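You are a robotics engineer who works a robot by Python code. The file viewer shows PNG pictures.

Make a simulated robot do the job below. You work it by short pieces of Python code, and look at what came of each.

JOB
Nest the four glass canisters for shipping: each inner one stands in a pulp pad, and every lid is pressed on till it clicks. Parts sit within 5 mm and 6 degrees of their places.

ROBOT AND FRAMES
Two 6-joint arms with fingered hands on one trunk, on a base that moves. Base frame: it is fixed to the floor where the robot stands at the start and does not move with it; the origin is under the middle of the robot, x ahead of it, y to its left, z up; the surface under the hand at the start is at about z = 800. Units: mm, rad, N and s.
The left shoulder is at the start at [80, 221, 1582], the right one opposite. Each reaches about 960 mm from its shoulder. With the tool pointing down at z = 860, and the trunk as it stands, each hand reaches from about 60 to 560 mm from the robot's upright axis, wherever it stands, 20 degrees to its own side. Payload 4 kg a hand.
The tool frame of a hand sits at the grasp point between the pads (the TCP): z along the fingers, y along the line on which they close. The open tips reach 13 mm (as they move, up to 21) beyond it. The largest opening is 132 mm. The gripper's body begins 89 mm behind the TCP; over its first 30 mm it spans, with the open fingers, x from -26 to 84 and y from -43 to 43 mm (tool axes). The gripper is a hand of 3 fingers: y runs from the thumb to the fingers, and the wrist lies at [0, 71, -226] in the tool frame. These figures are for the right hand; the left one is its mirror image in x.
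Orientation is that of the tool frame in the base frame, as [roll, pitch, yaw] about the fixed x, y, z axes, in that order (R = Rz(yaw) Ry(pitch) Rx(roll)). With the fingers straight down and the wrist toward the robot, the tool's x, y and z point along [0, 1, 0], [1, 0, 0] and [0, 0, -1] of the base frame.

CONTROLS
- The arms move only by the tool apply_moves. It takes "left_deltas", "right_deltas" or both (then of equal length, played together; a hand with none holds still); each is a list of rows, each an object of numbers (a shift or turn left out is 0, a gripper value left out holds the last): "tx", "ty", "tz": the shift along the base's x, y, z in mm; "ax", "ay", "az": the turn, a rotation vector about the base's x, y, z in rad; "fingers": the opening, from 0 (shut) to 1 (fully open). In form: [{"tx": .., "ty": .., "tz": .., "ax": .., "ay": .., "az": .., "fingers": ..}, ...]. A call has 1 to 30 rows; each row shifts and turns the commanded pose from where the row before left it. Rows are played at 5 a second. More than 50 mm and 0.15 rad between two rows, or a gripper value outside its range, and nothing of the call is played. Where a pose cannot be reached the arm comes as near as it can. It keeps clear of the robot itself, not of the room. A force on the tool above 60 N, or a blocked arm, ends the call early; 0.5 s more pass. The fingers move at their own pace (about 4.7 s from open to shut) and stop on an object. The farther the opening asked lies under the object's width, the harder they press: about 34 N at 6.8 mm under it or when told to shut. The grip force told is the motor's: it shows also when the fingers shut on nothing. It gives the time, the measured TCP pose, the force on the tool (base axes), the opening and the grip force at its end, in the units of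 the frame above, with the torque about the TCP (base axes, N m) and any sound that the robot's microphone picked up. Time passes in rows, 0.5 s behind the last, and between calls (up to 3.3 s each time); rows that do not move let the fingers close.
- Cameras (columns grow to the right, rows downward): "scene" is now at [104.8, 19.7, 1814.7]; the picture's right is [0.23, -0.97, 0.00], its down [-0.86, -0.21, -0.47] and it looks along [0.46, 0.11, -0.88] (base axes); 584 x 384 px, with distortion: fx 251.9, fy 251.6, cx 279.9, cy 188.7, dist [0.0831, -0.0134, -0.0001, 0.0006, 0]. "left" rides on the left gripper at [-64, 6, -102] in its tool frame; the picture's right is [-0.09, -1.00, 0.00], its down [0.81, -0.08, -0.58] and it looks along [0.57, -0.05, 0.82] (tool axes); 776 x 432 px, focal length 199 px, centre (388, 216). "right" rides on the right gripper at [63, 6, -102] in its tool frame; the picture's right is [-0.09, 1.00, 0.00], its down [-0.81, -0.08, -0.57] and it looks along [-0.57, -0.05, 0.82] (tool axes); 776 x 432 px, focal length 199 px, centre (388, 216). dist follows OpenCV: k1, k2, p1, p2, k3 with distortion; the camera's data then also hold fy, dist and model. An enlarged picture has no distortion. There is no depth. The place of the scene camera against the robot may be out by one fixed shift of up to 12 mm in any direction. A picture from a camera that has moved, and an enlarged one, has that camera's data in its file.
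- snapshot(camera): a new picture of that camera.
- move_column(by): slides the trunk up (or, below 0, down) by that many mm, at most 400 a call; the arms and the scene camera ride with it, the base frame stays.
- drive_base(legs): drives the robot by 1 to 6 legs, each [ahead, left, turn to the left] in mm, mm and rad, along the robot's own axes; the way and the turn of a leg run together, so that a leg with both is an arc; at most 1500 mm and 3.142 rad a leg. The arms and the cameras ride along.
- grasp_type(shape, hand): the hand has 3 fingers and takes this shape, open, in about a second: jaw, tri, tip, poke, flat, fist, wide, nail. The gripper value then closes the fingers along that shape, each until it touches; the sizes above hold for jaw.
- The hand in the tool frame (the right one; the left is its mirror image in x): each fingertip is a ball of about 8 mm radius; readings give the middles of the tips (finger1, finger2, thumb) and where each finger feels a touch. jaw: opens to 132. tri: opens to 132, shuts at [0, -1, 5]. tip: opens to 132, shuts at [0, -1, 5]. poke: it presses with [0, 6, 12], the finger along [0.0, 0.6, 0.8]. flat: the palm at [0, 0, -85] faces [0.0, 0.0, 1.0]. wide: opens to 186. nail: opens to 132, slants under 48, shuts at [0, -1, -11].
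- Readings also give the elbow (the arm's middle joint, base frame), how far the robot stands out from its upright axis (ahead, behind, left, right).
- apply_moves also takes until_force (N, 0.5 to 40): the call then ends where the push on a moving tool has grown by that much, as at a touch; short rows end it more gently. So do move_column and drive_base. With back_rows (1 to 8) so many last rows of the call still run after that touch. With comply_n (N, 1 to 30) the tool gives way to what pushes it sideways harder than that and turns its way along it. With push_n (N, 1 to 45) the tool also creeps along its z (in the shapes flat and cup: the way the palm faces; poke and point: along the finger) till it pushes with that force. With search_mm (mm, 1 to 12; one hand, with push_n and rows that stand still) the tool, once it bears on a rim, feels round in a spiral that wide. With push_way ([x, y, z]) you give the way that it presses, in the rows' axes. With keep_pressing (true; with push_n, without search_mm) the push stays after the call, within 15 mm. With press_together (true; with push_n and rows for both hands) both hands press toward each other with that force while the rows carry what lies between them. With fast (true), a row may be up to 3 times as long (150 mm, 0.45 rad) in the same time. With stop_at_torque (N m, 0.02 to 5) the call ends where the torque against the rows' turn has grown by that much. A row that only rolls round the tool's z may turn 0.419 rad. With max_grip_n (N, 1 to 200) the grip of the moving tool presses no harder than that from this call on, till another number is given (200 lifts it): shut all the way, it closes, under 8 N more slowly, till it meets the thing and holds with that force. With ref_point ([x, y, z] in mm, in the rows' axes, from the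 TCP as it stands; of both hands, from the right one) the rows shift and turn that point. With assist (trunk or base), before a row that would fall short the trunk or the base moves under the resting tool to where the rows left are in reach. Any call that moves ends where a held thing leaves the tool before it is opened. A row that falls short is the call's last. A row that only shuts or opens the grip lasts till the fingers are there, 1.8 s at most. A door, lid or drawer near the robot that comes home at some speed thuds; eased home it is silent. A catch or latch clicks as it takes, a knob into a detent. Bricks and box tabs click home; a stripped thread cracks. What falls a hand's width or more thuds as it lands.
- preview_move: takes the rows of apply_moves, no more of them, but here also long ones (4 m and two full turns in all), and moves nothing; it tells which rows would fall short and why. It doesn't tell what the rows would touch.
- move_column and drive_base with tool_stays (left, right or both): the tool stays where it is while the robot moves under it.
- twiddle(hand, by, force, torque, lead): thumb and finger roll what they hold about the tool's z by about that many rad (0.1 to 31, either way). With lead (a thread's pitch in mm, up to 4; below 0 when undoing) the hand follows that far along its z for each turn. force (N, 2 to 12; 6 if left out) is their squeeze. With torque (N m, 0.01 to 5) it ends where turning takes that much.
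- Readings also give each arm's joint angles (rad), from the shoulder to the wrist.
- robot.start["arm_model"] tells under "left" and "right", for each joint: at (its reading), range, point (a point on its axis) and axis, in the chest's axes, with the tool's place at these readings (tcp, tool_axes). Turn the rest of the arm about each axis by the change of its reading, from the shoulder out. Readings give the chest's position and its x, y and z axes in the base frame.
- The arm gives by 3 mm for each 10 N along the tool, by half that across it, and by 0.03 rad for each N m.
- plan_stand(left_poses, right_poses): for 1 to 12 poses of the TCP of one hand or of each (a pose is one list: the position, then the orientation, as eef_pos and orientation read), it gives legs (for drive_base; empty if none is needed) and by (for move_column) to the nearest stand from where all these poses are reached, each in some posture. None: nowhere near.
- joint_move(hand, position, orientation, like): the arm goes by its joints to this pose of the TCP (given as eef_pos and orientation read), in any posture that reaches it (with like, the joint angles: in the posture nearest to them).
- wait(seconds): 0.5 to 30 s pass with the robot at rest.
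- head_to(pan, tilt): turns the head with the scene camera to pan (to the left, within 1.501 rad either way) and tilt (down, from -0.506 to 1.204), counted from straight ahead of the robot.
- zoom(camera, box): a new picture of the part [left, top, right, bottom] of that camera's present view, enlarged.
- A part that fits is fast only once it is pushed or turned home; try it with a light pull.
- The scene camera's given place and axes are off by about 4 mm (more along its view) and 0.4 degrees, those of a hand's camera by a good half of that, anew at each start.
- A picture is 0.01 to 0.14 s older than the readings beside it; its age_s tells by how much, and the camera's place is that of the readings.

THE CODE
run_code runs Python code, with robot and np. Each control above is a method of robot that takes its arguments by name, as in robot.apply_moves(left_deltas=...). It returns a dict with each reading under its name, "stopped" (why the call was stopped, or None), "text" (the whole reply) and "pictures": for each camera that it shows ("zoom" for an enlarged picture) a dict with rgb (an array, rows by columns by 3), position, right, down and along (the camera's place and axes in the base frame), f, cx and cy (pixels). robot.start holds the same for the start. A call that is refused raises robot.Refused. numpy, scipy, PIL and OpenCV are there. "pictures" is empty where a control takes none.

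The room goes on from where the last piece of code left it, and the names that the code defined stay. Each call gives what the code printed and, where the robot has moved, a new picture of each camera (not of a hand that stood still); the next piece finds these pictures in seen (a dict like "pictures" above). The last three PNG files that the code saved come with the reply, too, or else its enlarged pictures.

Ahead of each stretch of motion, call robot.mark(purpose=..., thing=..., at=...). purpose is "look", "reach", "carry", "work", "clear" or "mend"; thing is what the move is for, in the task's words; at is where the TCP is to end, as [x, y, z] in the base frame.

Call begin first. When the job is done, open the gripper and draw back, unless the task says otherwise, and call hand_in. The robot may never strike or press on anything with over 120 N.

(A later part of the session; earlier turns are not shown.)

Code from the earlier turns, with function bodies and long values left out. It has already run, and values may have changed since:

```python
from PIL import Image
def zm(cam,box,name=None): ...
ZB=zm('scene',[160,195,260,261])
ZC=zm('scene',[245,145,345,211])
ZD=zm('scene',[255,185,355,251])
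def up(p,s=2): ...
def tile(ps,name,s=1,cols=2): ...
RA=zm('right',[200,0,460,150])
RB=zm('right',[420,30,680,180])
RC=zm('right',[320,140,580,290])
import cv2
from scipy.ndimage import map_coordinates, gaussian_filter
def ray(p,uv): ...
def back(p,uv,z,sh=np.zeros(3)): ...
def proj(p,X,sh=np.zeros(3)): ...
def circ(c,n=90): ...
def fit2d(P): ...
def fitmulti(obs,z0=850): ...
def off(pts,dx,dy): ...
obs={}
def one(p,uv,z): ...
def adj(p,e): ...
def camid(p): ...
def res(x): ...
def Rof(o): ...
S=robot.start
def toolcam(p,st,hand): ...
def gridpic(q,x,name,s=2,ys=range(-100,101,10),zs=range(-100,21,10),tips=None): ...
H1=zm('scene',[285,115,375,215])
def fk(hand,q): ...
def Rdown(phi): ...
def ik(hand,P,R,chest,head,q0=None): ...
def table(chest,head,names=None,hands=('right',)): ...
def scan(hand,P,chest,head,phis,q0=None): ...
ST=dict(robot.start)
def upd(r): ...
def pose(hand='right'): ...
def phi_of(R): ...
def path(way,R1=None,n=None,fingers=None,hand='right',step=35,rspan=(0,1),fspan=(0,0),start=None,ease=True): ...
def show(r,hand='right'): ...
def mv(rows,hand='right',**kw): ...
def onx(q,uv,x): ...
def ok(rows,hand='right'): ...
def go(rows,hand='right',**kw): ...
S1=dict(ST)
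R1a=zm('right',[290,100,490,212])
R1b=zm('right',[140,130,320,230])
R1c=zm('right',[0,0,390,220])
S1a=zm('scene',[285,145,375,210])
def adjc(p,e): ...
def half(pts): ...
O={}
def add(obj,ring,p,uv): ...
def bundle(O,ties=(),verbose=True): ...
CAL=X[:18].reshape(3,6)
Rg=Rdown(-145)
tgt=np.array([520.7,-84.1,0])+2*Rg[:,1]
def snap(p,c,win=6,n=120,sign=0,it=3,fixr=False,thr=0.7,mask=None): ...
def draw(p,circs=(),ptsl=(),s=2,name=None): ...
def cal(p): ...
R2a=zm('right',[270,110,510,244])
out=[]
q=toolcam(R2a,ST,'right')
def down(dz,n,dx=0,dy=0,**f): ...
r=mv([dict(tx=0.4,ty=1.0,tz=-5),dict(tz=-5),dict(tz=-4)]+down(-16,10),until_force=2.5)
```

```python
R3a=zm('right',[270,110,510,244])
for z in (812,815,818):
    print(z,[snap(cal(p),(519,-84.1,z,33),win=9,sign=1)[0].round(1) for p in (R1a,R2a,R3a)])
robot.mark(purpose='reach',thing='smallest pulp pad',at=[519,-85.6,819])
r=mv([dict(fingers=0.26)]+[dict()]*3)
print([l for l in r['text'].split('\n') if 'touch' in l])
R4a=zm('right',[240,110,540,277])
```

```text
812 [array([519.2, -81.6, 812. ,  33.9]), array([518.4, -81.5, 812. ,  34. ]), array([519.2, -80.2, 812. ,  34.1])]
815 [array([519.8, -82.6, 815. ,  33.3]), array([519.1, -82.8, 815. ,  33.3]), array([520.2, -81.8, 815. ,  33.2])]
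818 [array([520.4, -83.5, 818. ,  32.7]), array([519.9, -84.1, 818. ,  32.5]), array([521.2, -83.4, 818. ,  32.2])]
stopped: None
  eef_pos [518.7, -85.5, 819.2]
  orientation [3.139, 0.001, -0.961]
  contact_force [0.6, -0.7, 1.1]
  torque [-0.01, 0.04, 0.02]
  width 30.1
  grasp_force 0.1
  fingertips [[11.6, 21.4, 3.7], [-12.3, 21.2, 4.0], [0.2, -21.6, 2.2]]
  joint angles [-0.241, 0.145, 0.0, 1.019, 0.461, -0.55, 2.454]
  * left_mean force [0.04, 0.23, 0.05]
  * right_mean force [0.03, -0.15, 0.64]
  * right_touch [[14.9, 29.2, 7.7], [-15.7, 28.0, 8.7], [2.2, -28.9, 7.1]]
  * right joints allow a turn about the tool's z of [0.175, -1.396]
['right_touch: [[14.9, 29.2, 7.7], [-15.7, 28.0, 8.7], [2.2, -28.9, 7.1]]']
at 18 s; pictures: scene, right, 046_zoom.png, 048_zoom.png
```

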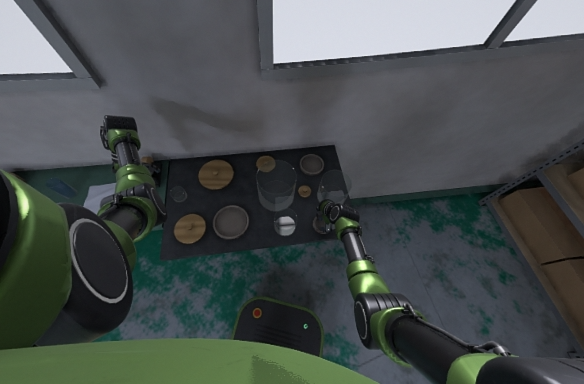

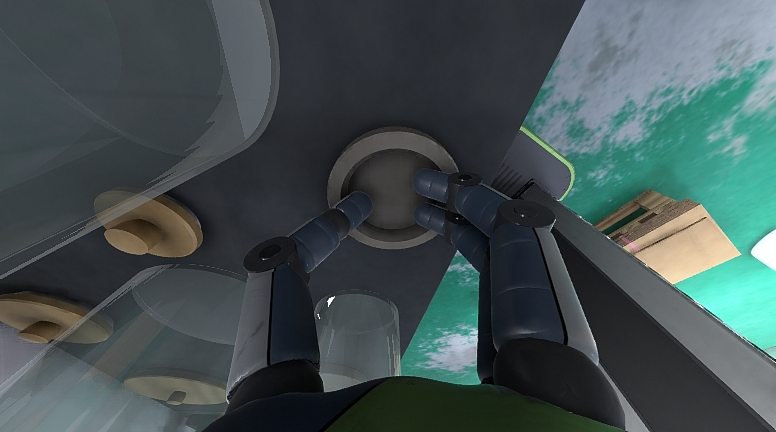

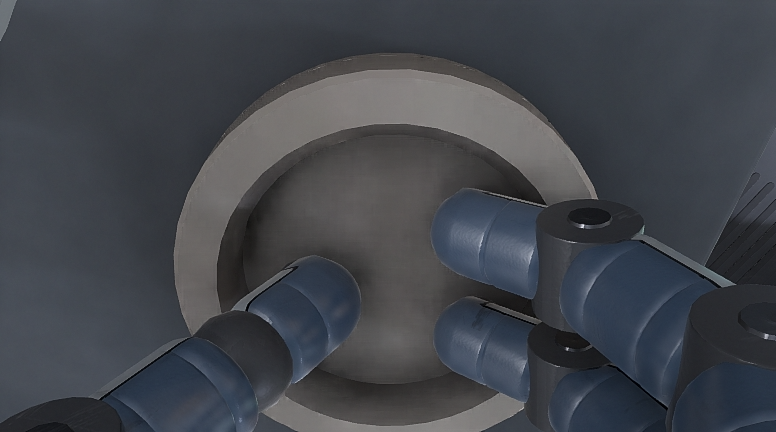

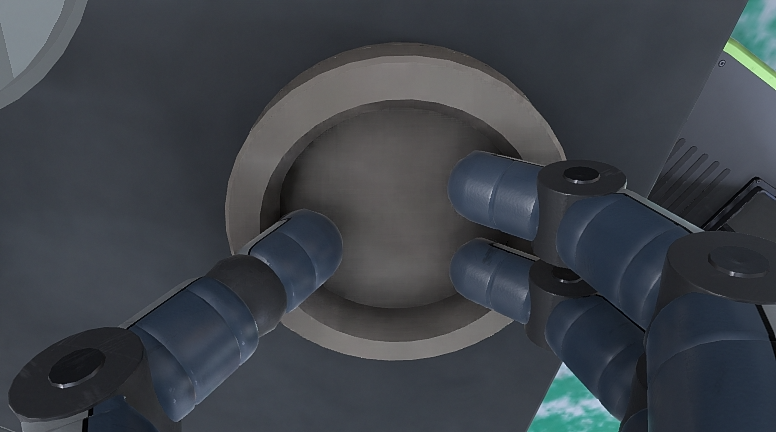

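```python
robot.mark(purpose='carry',thing='smallest pulp pad',at=[474.5,63,915])
r=mv([dict(tz=3),dict(tz=7),dict(tz=12),dict(tz=14)])
if 'right_touch' in r and all(t is not None for t in r['right_touch']) and len(r['right_touch'])==3:
    Rg=Rdown(-118)
    r=go(path([(512,-65,905),(488,5,928),(474.5,63,915)],Rg,n=12))
    R5a=zm('right',[240,110,540,277])
```

```text
stopped: None
  eef_pos [517.8, -85.5, 853.7]
  orientation [3.14, 0.001, -0.961]
  contact_force [-0.1, -0.7, 0.1]
  torque [0.01, 0.0, 0.0]
  width 29.8
  grasp_force 0.0
  fingertips [[11.6, 21.4, 3.7], [-12.3, 21.2, 4.0], [0.2, -21.6, 2.2]]
  joint angles [-0.243, 0.089, 0.0, 1.204, 0.384, -0.667, 2.548]
  * right_touch [[14.8, 28.1, 8.6], [-16.2, 26.5, 9.4], [2.3, -29.0, 8.1]]
  * right joints allow a turn about the tool's z of [0.175, -2.269]
stopped: None
  eef_pos [474.1, 64.0, 916.0]
  orientation [3.14, -0.002, -0.489]
  contact_force [-0.3, 0.8, 0.3]
  torque [-0.01, 0.01, 0.02]
  width 29.5
  grasp_force 0.1
  fingertips [[11.8, 25.7, 5.8], [-12.2, 26.2, 4.6], [0.0, -16.9, 2.5]]
  joint angles [-0.552, 0.126, 0.0, 1.346, 0.431, -0.888, 2.436]
  * right_touch [[15.9, 31.5, 10.2], [-16.1, 31.7, 10.9], [3.1, -23.8, 7.0]]
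  * right joints allow a turn about the tool's z of [0.349, -5.76]
at 22 s; pictures: scene, right, 053_zoom.png
```

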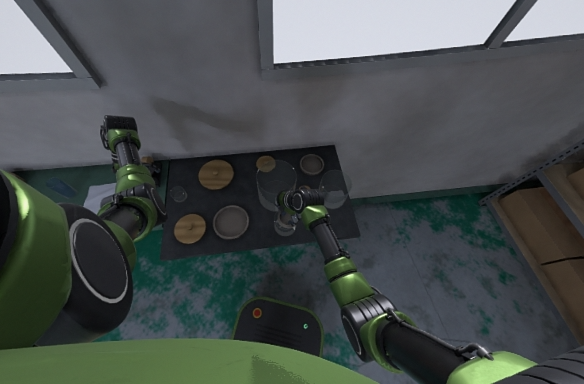

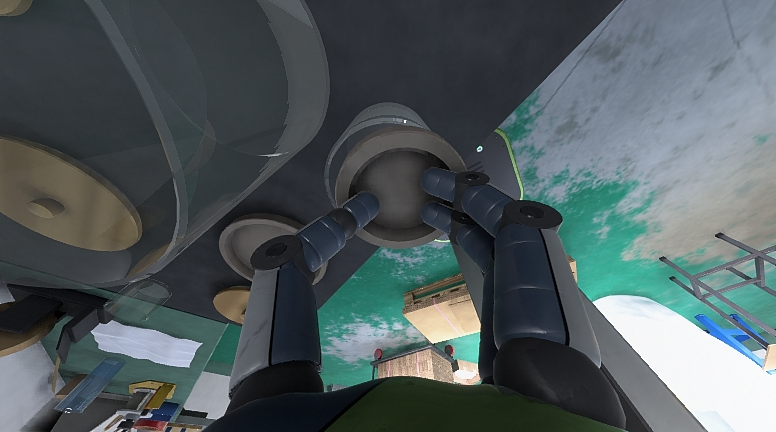

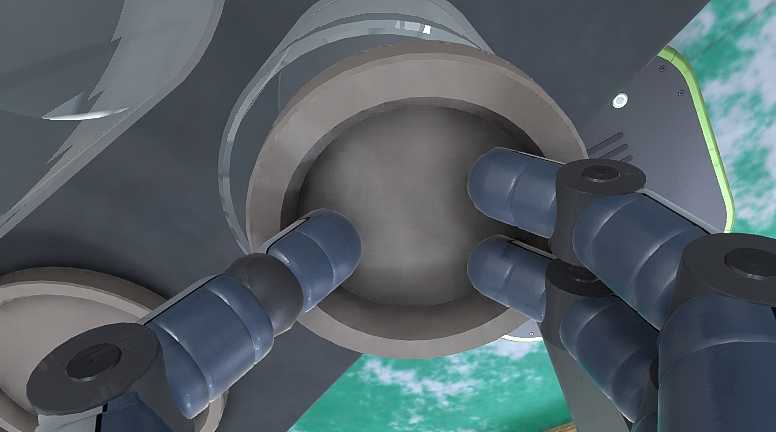

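```python
R5b=zm('right',[270,90,530,250])
pc=cal(R5b); t,R=pose()
for p in (R5a,R5b):
    c,e=snap(cal(p),(*(t+6*R[:,1])[:2],t[2]-5,33.3),win=10,sign=1); print('pad',c.round(1),len(e))
c2,e2=snap(pc,(475.4,64.5,886,45.6),win=10,sign=-1); print('rim',c2.round(1),len(e2))
draw(pc,[c,c2],[e,e2],name='a.png')
zm('scene',[260,175,340,245],'b.png');
```

```text
pad [470.5  61.  911.   33.6] 79
pad [470.5  61.  911.   33.7] 81
rim [474.1  67.3 886.   46.5] 27
at 22 s; pictures: a.png, b.png
```

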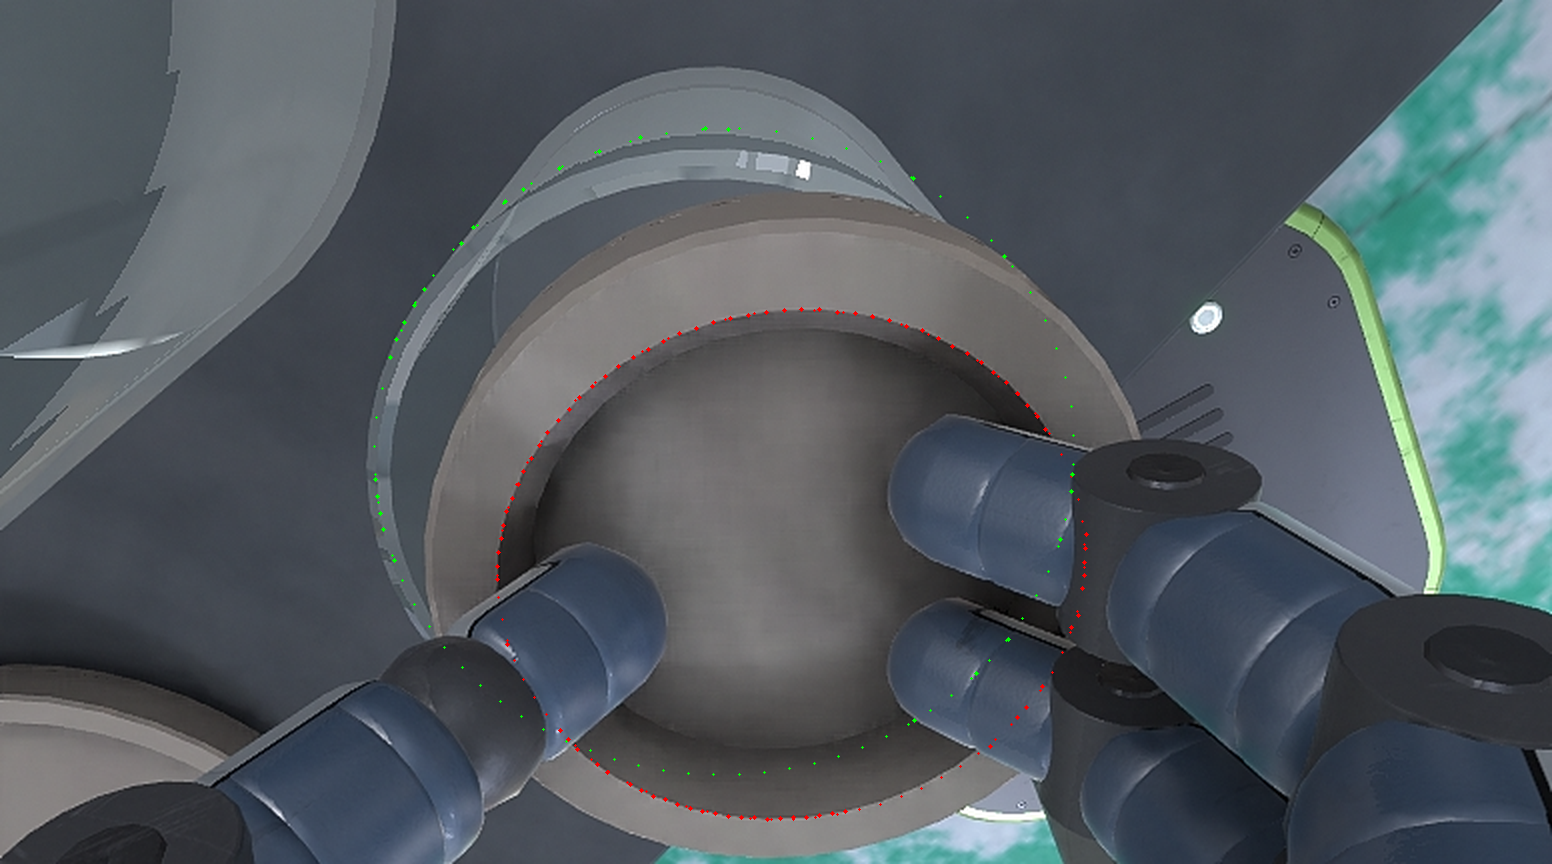

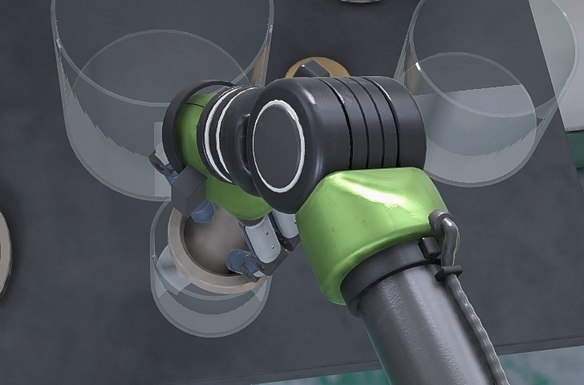

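```python
for z in (883,885,887):
    print(z,'outer',one(pc,half([(368,450),(385,350),(428,285),(600,155),(700,135),(860,168),(930,210),(385,565),(425,635)]),z-1.5),'inner',one(pc,half([(391,450),(400,395),(560,212),(640,187),(720,179),(800,186),(410,560)]),z-.5))
for z in (800,802): print('base',one(pc,half([(715,67),(600,100),(830,100),(545,147),(880,148)]),z+1))
for z in (883,885,887): print(z,one(cal(RA),obs['Crim'][1][1],z-1),one(cal(ZD),obs['Crim'][0][1],z-1))
print(snap(cal(R4a),(519,-86,814.5,33.3),win=8,sign=1)[0], snap(cal(R4a),(519,-86,813.5,41.3),win=4,sign=0)[0])
```

```text
883 outer (array([472.3,  70.1, 881.5,  47.8]), np.float64(0.26)) inner (array([473. ,  70.4, 882.5,  43.5]), np.float64(0.24))
885 outer (array([473.2,  69.6, 883.5,  47.1]), np.float64(0.26)) inner (array([473.9,  69.9, 884.5,  42.9]), np.float64(0.24))
887 outer (array([474. ,  69. , 885.5,  46.4]), np.float64(0.26)) inner (array([474.7,  69.3, 886.5,  42.2]), np.float64(0.24))
base (array([475.7,  67.6, 801. ,  42.9]), np.float64(0.13))
base (array([476.2,  67.2, 803. ,  42.5]), np.float64(0.13))
883 (array([472. ,  64.7, 882. ,  46.7]), np.float64(0.32)) (array([477.9,  64.5, 882. ,  45.6]), np.float64(0.76))
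885 (array([472.9,  64.7, 884. ,  46.3]), np.float64(0.32)) (array([477.1,  64.4, 884. ,  45.5]), np.float64(0.76))
887 (array([473.9,  64.7, 886. ,  45.8]), np.float64(0.32)) (array([476.3,  64.3, 886. ,  45.4]), np.float64(0.76))
[517.3473 -84.0772 814.5     34.3634] [518.6726 -86.2338 813.5     40.4652]
at 22 s; pictures: none, as the robot has not moved
```

```python
robot.mark(purpose='carry',thing='smallest pulp pad',at=[477.5,72.2,886])
r=mv([dict(tx=1.7,ty=4.1,tz=-2),dict(tx=1.3,ty=3.1,tz=-3),dict(tx=.4,ty=1.0,tz=-3)]+down(-16,7),until_force=2.5)
R6a=zm('right',[270,90,530,250]); draw(R6a,name='a.png')
zm('scene',[260,185,320,245],'b.png');
```

```text
stopped: None
  eef_pos [478.1, 71.3, 892.3]
  orientation [-3.141, -0.002, -0.491]
  contact_force [-0.8, 0.4, -0.8]
  torque [0.02, 0.03, -0.03]
  width 29.0
  grasp_force 0.1
  fingertips [[11.8, 25.7, 5.8], [-12.2, 24.7, 6.1], [0.0, -16.9, 2.5]]
  joint angles [-0.562, 0.164, 0.0, 1.223, 0.456, -0.808, 2.403]
  * right_touch [[15.5, 31.9, 10.2], [-15.9, 31.4, 9.8], [2.4, -24.1, 7.2]]
  * right joints allow a turn about the tool's z of [0.349, -2.094]
at 25 s; pictures: scene, right, a.png, b.png
```

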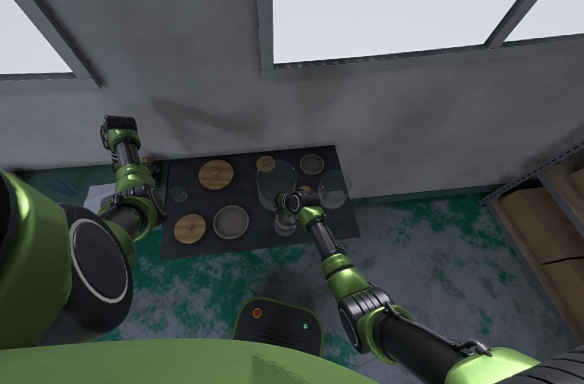

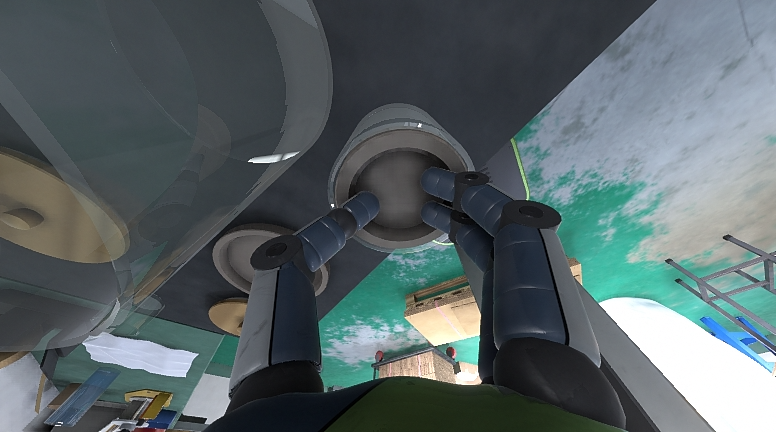

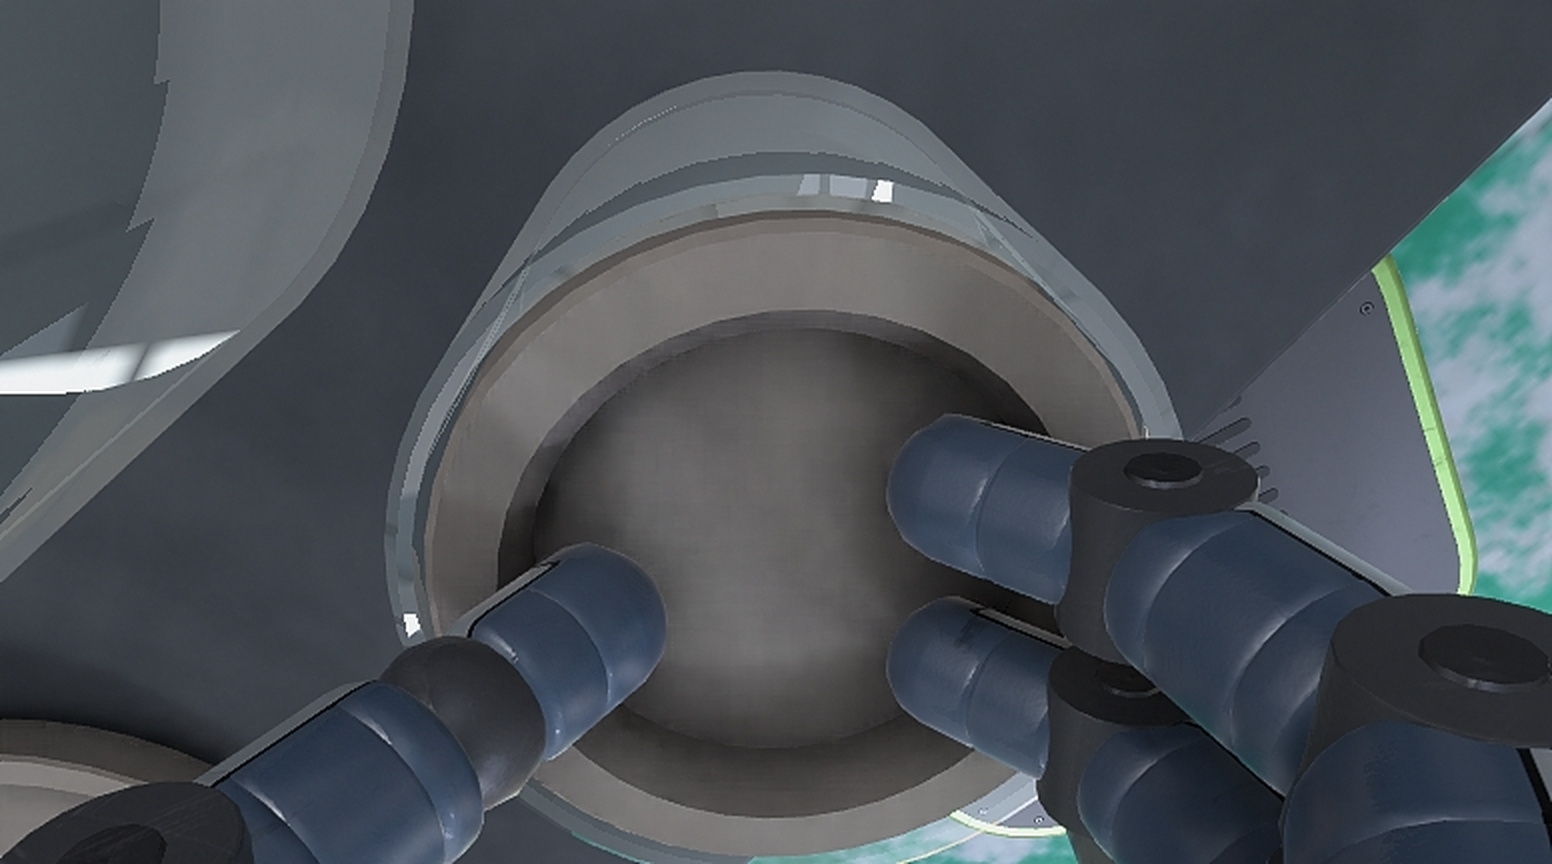

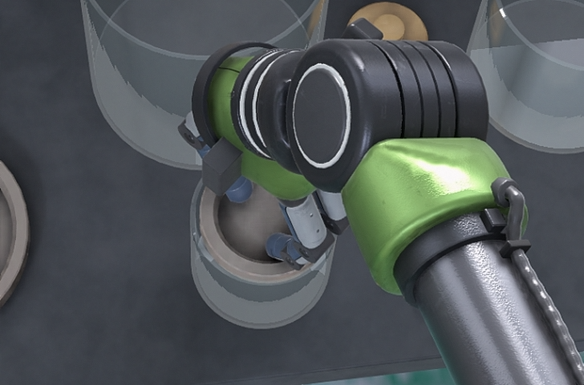

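```python
robot.mark(purpose='carry',thing='smallest pulp pad',at=[478,71.3,877])
r=mv(down(-15,7),until_force=2.2)
R7a=zm('right',[240,90,560,270]); draw(R7a,name='a.png')
```

```text
stopped: stopped in row 7 (right hand): the force on the tool changed by as much as was asked; the commanded pose now lies on the row's line, as far along as the tool got
  eef_pos [479.5, 71.0, 881.5]
  orientation [3.14, -0.002, -0.491]
  contact_force [0.0, 0.7, -0.3]
  torque [-0.04, -0.01, 0.01]
  width 29.0
  grasp_force 0.0
  fingertips [[11.4, 24.6, 4.6], [-11.8, 24.7, 4.0], [0.0, -16.9, 2.5]]
  joint angles [-0.562, 0.178, 0.0, 1.171, 0.471, -0.773, 2.379]
  * right_touch [[15.1, 31.5, 10.5], [-15.5, 32.1, 9.6], [3.1, -24.6, 6.8]]
  * right joints allow a turn about the tool's z of [0.349, -1.745]
  * stopped in row 7 (right hand) the force on the tool changed by as much as was asked; the commanded pose now lies on the row's line, as far along as the tool got
at 27 s; pictures: scene, right, a.png
```

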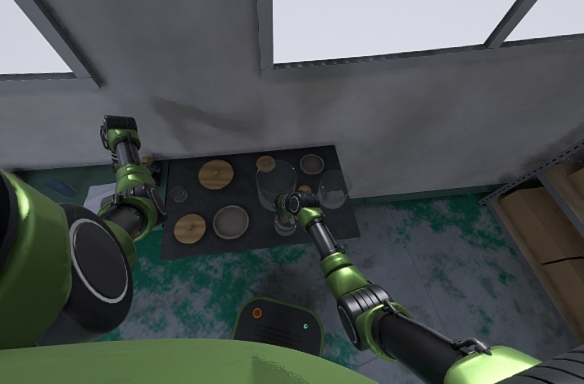

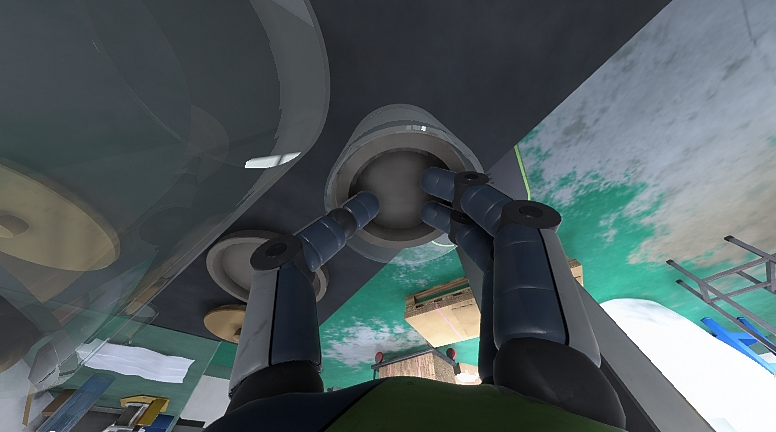

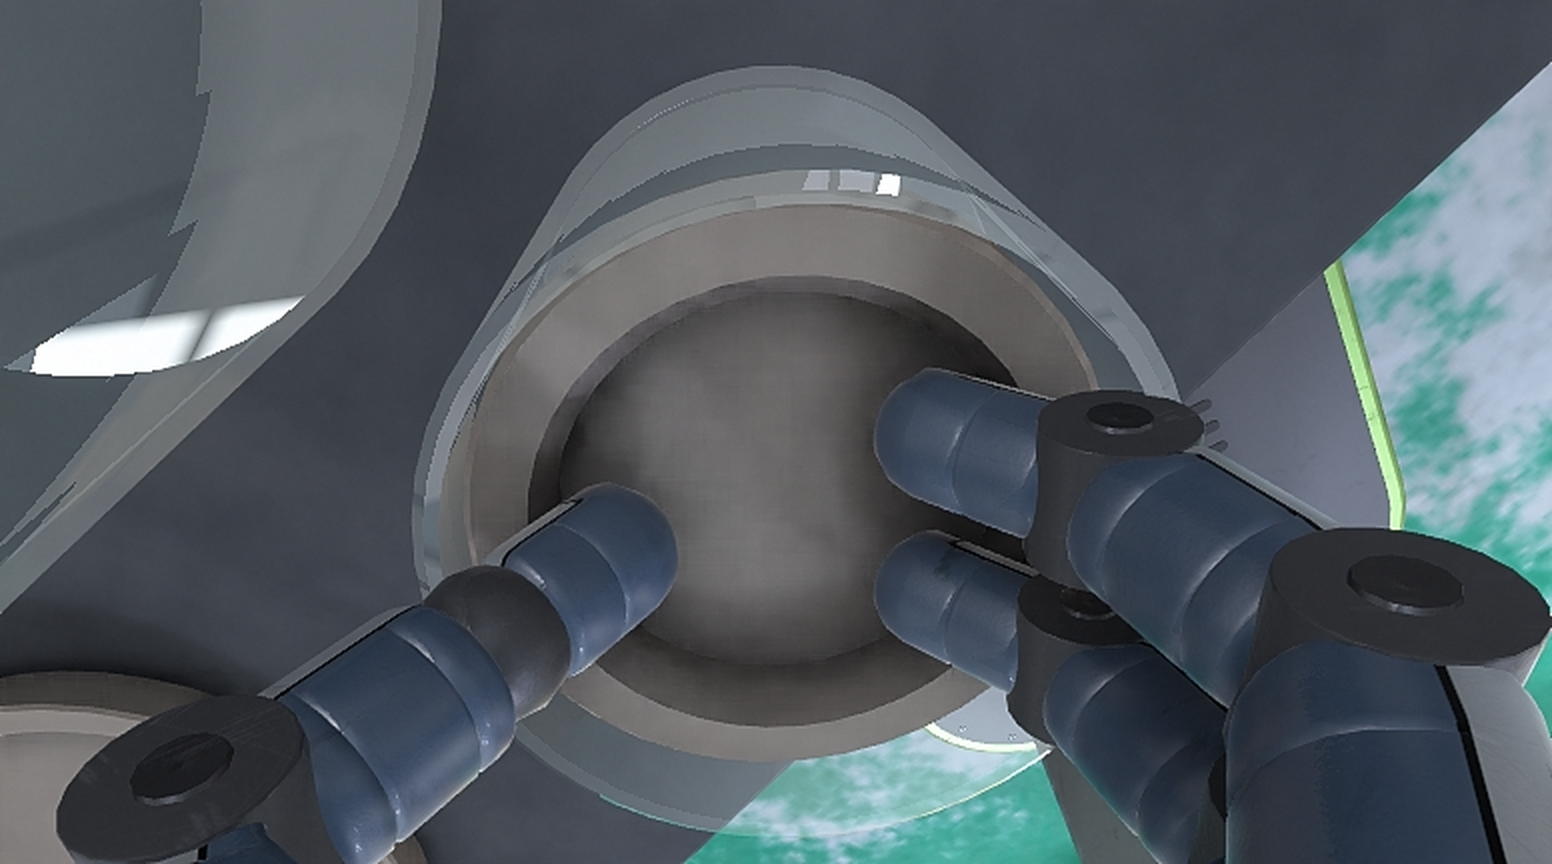

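```python
robot.mark(purpose='clear',thing='smallest pulp pad',at=[479,71,882])
r=mv([dict(fingers=0.13),dict()])
R8a=zm('right',[240,90,560,270]); draw(R8a,name='a.png')
zm('scene',[260,185,320,245],'b.png');
```

```text
stopped: None
  eef_pos [479.3, 71.5, 881.6]
  orientation [3.14, -0.002, -0.491]
  contact_force [0.6, 0.2, 0.1]
  torque [0.01, 0.01, -0.01]
  width 17.4
  grasp_force 0.0
  fingertips [[12.3, 17.3, 5.6], [-11.8, 16.3, 5.0], [0.1, -16.6, 3.2]]
  joint angles [-0.562, 0.175, 0.0, 1.176, 0.473, -0.775, 2.379]
  * left_mean force [-0.03, -0.11, 0.06]
  * right_mean force [-0.2, -0.18, 0.29]
  * right joints allow a turn about the tool's z of [0.349, -1.745]
at 28 s; pictures: scene, right, a.png, b.png
```

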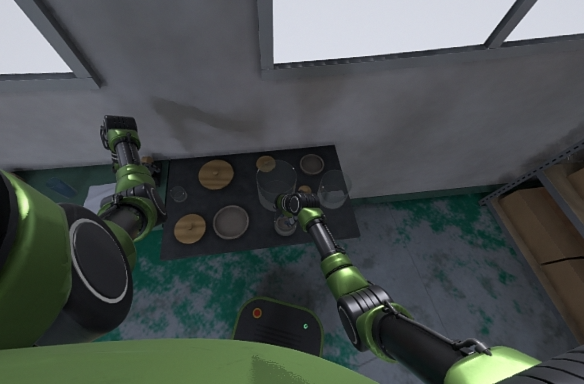

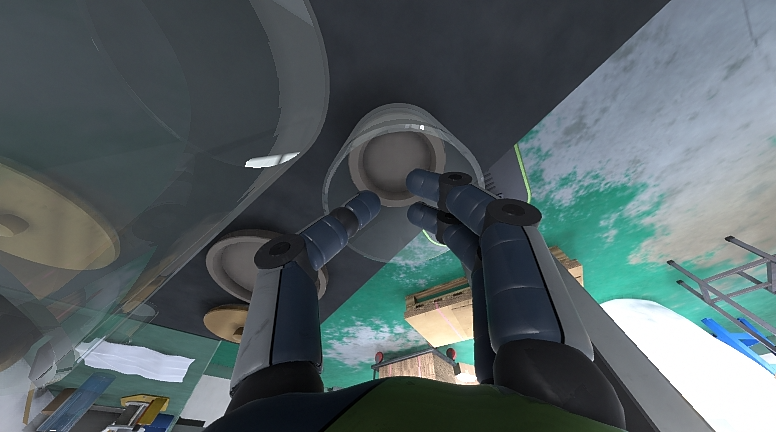

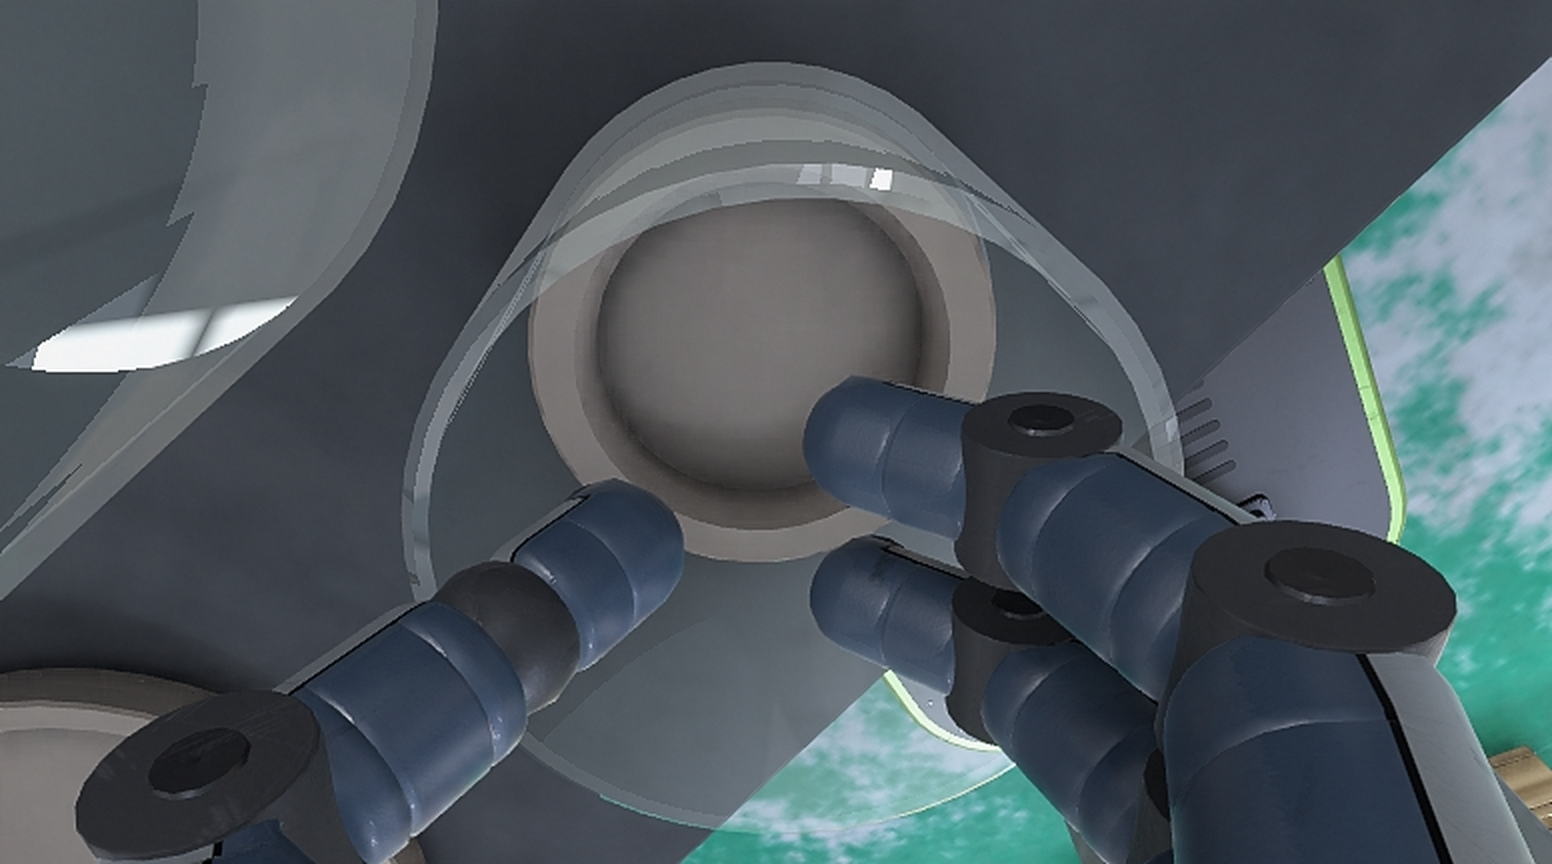

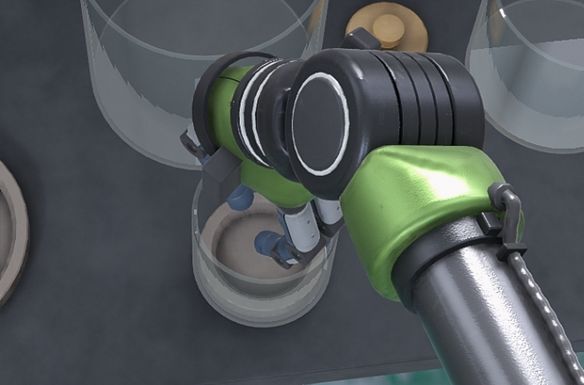

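```python
S8=dict(ST); Z8=zm('scene',[260,175,330,235])
def tri(os):
    A=np.zeros((3,3)); b=np.zeros(3)
    for p,uv in os:
        d=ray(p,uv)[0]; d/=np.linalg.norm(d); M=np.eye(3)-np.outer(d,d); A+=M; b+=M@p['position']
    return np.linalg.solve(A,b)
q0=toolcam(cal(ZC),S,'right'); q1=toolcam(cal(S1a),S1,'right'); q8=toolcam(cal(Z8),S8,'right'); qH=toolcam(cal(H1),S,'right')
def handmodel(w,both=True):
    sp=[]
    def cap(a,b,r0,r1,n=6):
        for t in np.linspace(0,1,n): sp.append(np.r_[np.array(a)*(1-t)+np.array(b)*t,r0*(1-t)+r1*t])
    yt=w/2+8.5; yk=np.interp(w,[13,28,80,132],[45,49,58,58]); yd=np.interp(w,[13,28,80,132],[32,37.5,54.6,67.6])
    for x in(-12,12):
        cap((x,yt,5),(x,yd,-16),8,9.5); cap((x,yd,-16),(x,yk,-47),9.5,11); cap((x,yk,-47),(x,35,-90),11,11)
    cap((0,-yt,4),(0,-yk,-46),8,11); cap((0,-yk,-46),(0,-35,-90),11,11)
    cap((0,-20,-110),(0,20,-110),26,26)
    cap((0,-8,-132),(0,25,-172),34,32); cap((0,25,-172),(0,70,-226),32,50)
    for s in ((1,-1) if both else (1,)):
        cap((s*69,6,-110),(s*30,0,-130),16,6)
    return np.array(sp)
def drawm(q,sp,s=2):
    im=np.array(up(q,s)).copy()
    for a in sp:
        u=(proj(q,a[:3])[0]+.5)*s; rr=a[3]*q['f']/((a[:3]-q['position'])@q['along'])*s
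        cv2.circle(im,(int(u[0]),int(u[1])),int(rr),(255,255,0),1)
    return dict(rgb=im)
tile([drawm(qH,handmodel(132)),drawm(q8,handmodel(17))],'a.png')
tile([draw(qH),draw(q8)],'b.png')
print(tri([(q0,(857,130)),(toolcam(cal(zm('scene',[260,185,320,245])),S8,'right'),(364,42))]), tri([(q1,(245,362)),(toolcam(cal(zm('scene',[260,185,320,245])),S8,'right'),(221,170))]))
q=toolcam(cal(R8a),ST,'right')
print(onx(q,half([(200,762)]),10),onx(q,half([(1320,572),(1043,417)]),22))
```

```text
[-104.9004    6.008  -323.7546] [ -55.0746   20.7309 -189.685 ]
[[ 10.  -45.8 -47.2]] [[ 22.   38.3 -49.3]
 [ 22.   27.3 -22.1]]
at 28 s; pictures: none, as the robot has not moved
```

View /workdir/runs/start0/a.png

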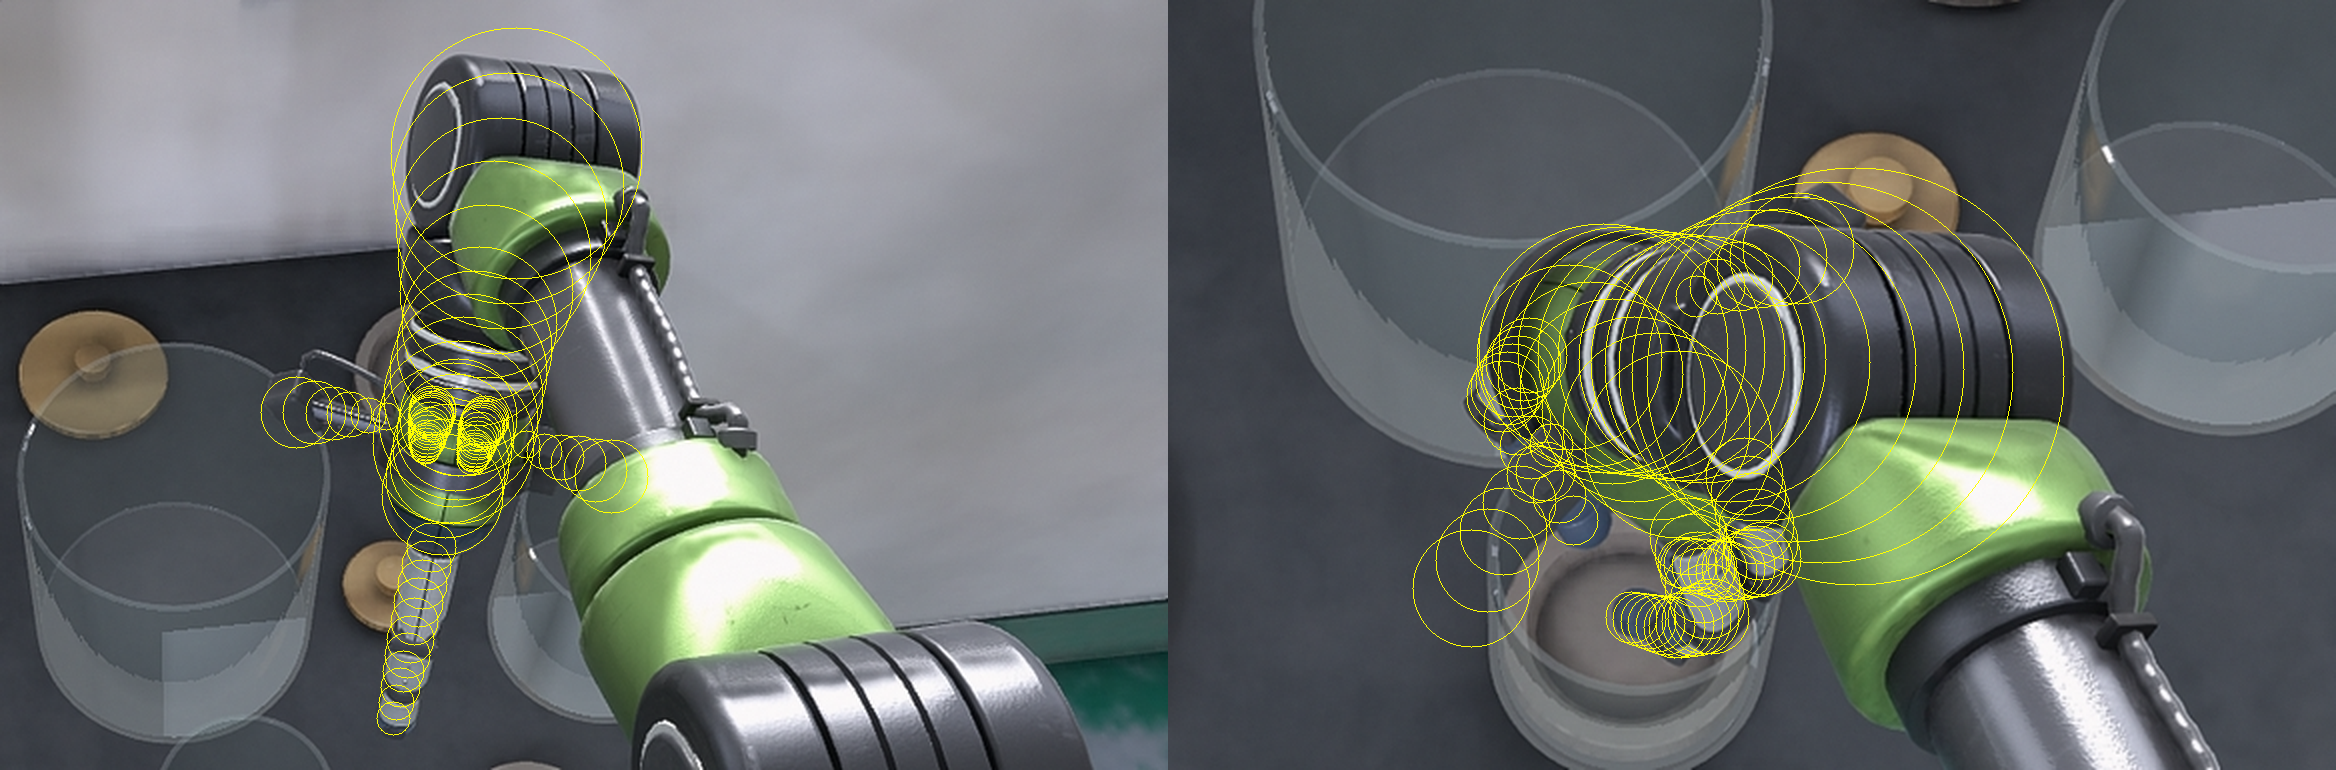

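View /workdir/runs/start0/b.png

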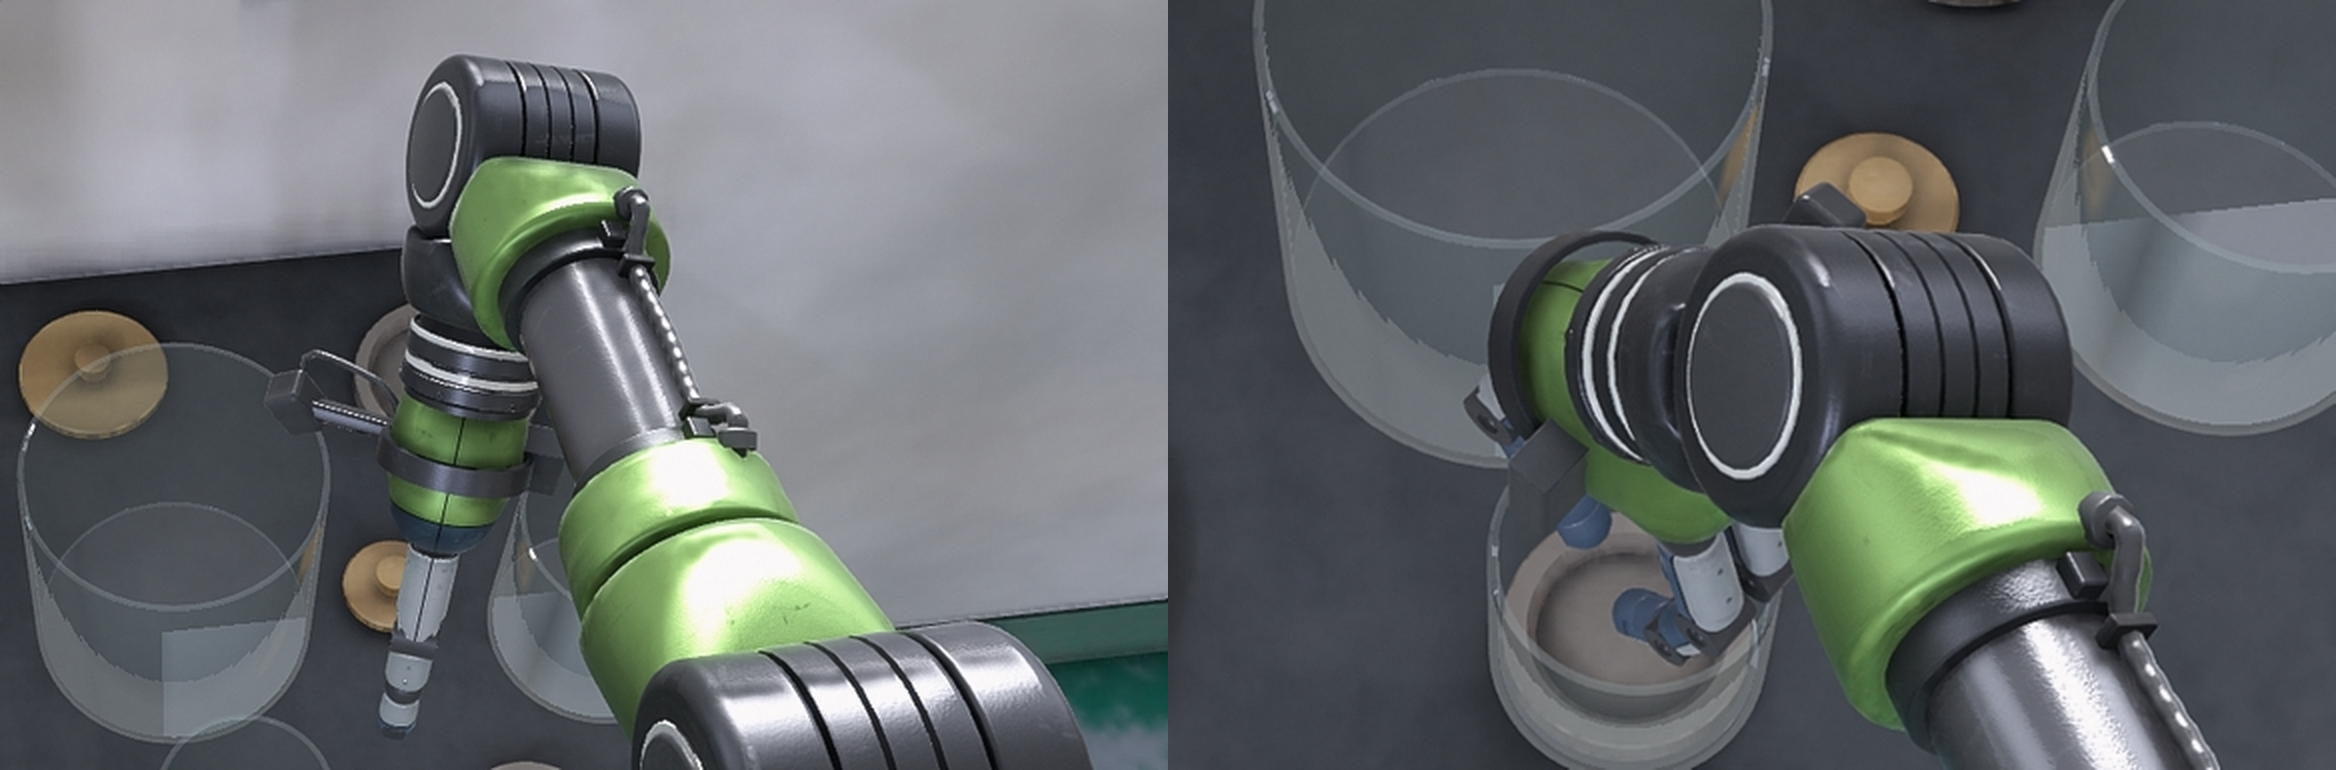

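```python
R8b=zm('right',[180,210,360,330]); R8c=zm('right',[0,0,400,300])
def setobs(obj,ring,lst): O.setdefault(obj,{})[ring]=lst
def sn(p,c,**k):
    c,e=snap(cal(p),c,**k); return (p,e[::2])
setobs('PD','in',[sn(p,(519.7,-82.5,815,33.3),win=9,sign=1) for p in (R1a,R2a,R3a)]+[sn(p,(520.2,-84.6,819.3,32.5),win=3,sign=1) for p in (RC,ZD)])
setobs('PB','in',[sn(ZB,(435.4,287.2,819.3,65),win=4,sign=1),sn(R8b,(435.4,290,815,66),win=10,sign=1)])
setobs('PC','in',[sn(S1a,(802.5,11,816,49),win=4,sign=1),sn(RB,(802.5,11,816,49),win=6,sign=1),sn(R1c,(802.5,11,816,49),win=8,sign=1)])
setobs('LD','knob',[sn(R1b,(651.6,15.2,831,11.3),win=5),sn(RB,(651.6,15.2,831,11.3),win=3),sn(S1a,(651.6,15.2,831,11.3),win=2.5)])
tile([draw(p,ptsl=[e],s=1) for o,g in(('PB','in'),('PC','in')) for p,e in O[o][g]][:4],'a.png')
tile([draw(p,ptsl=[e],s=1) for p,e in O['PC']['in'][2:]+O['LD']['knob']],'b.png')
draw(cal(R8c),[(605.9,134.6,965,79.3),(605.9,134.6,801,79.3)],name='c.png');
```

```text
at 28 s; pictures: a.png, b.png, c.png
```

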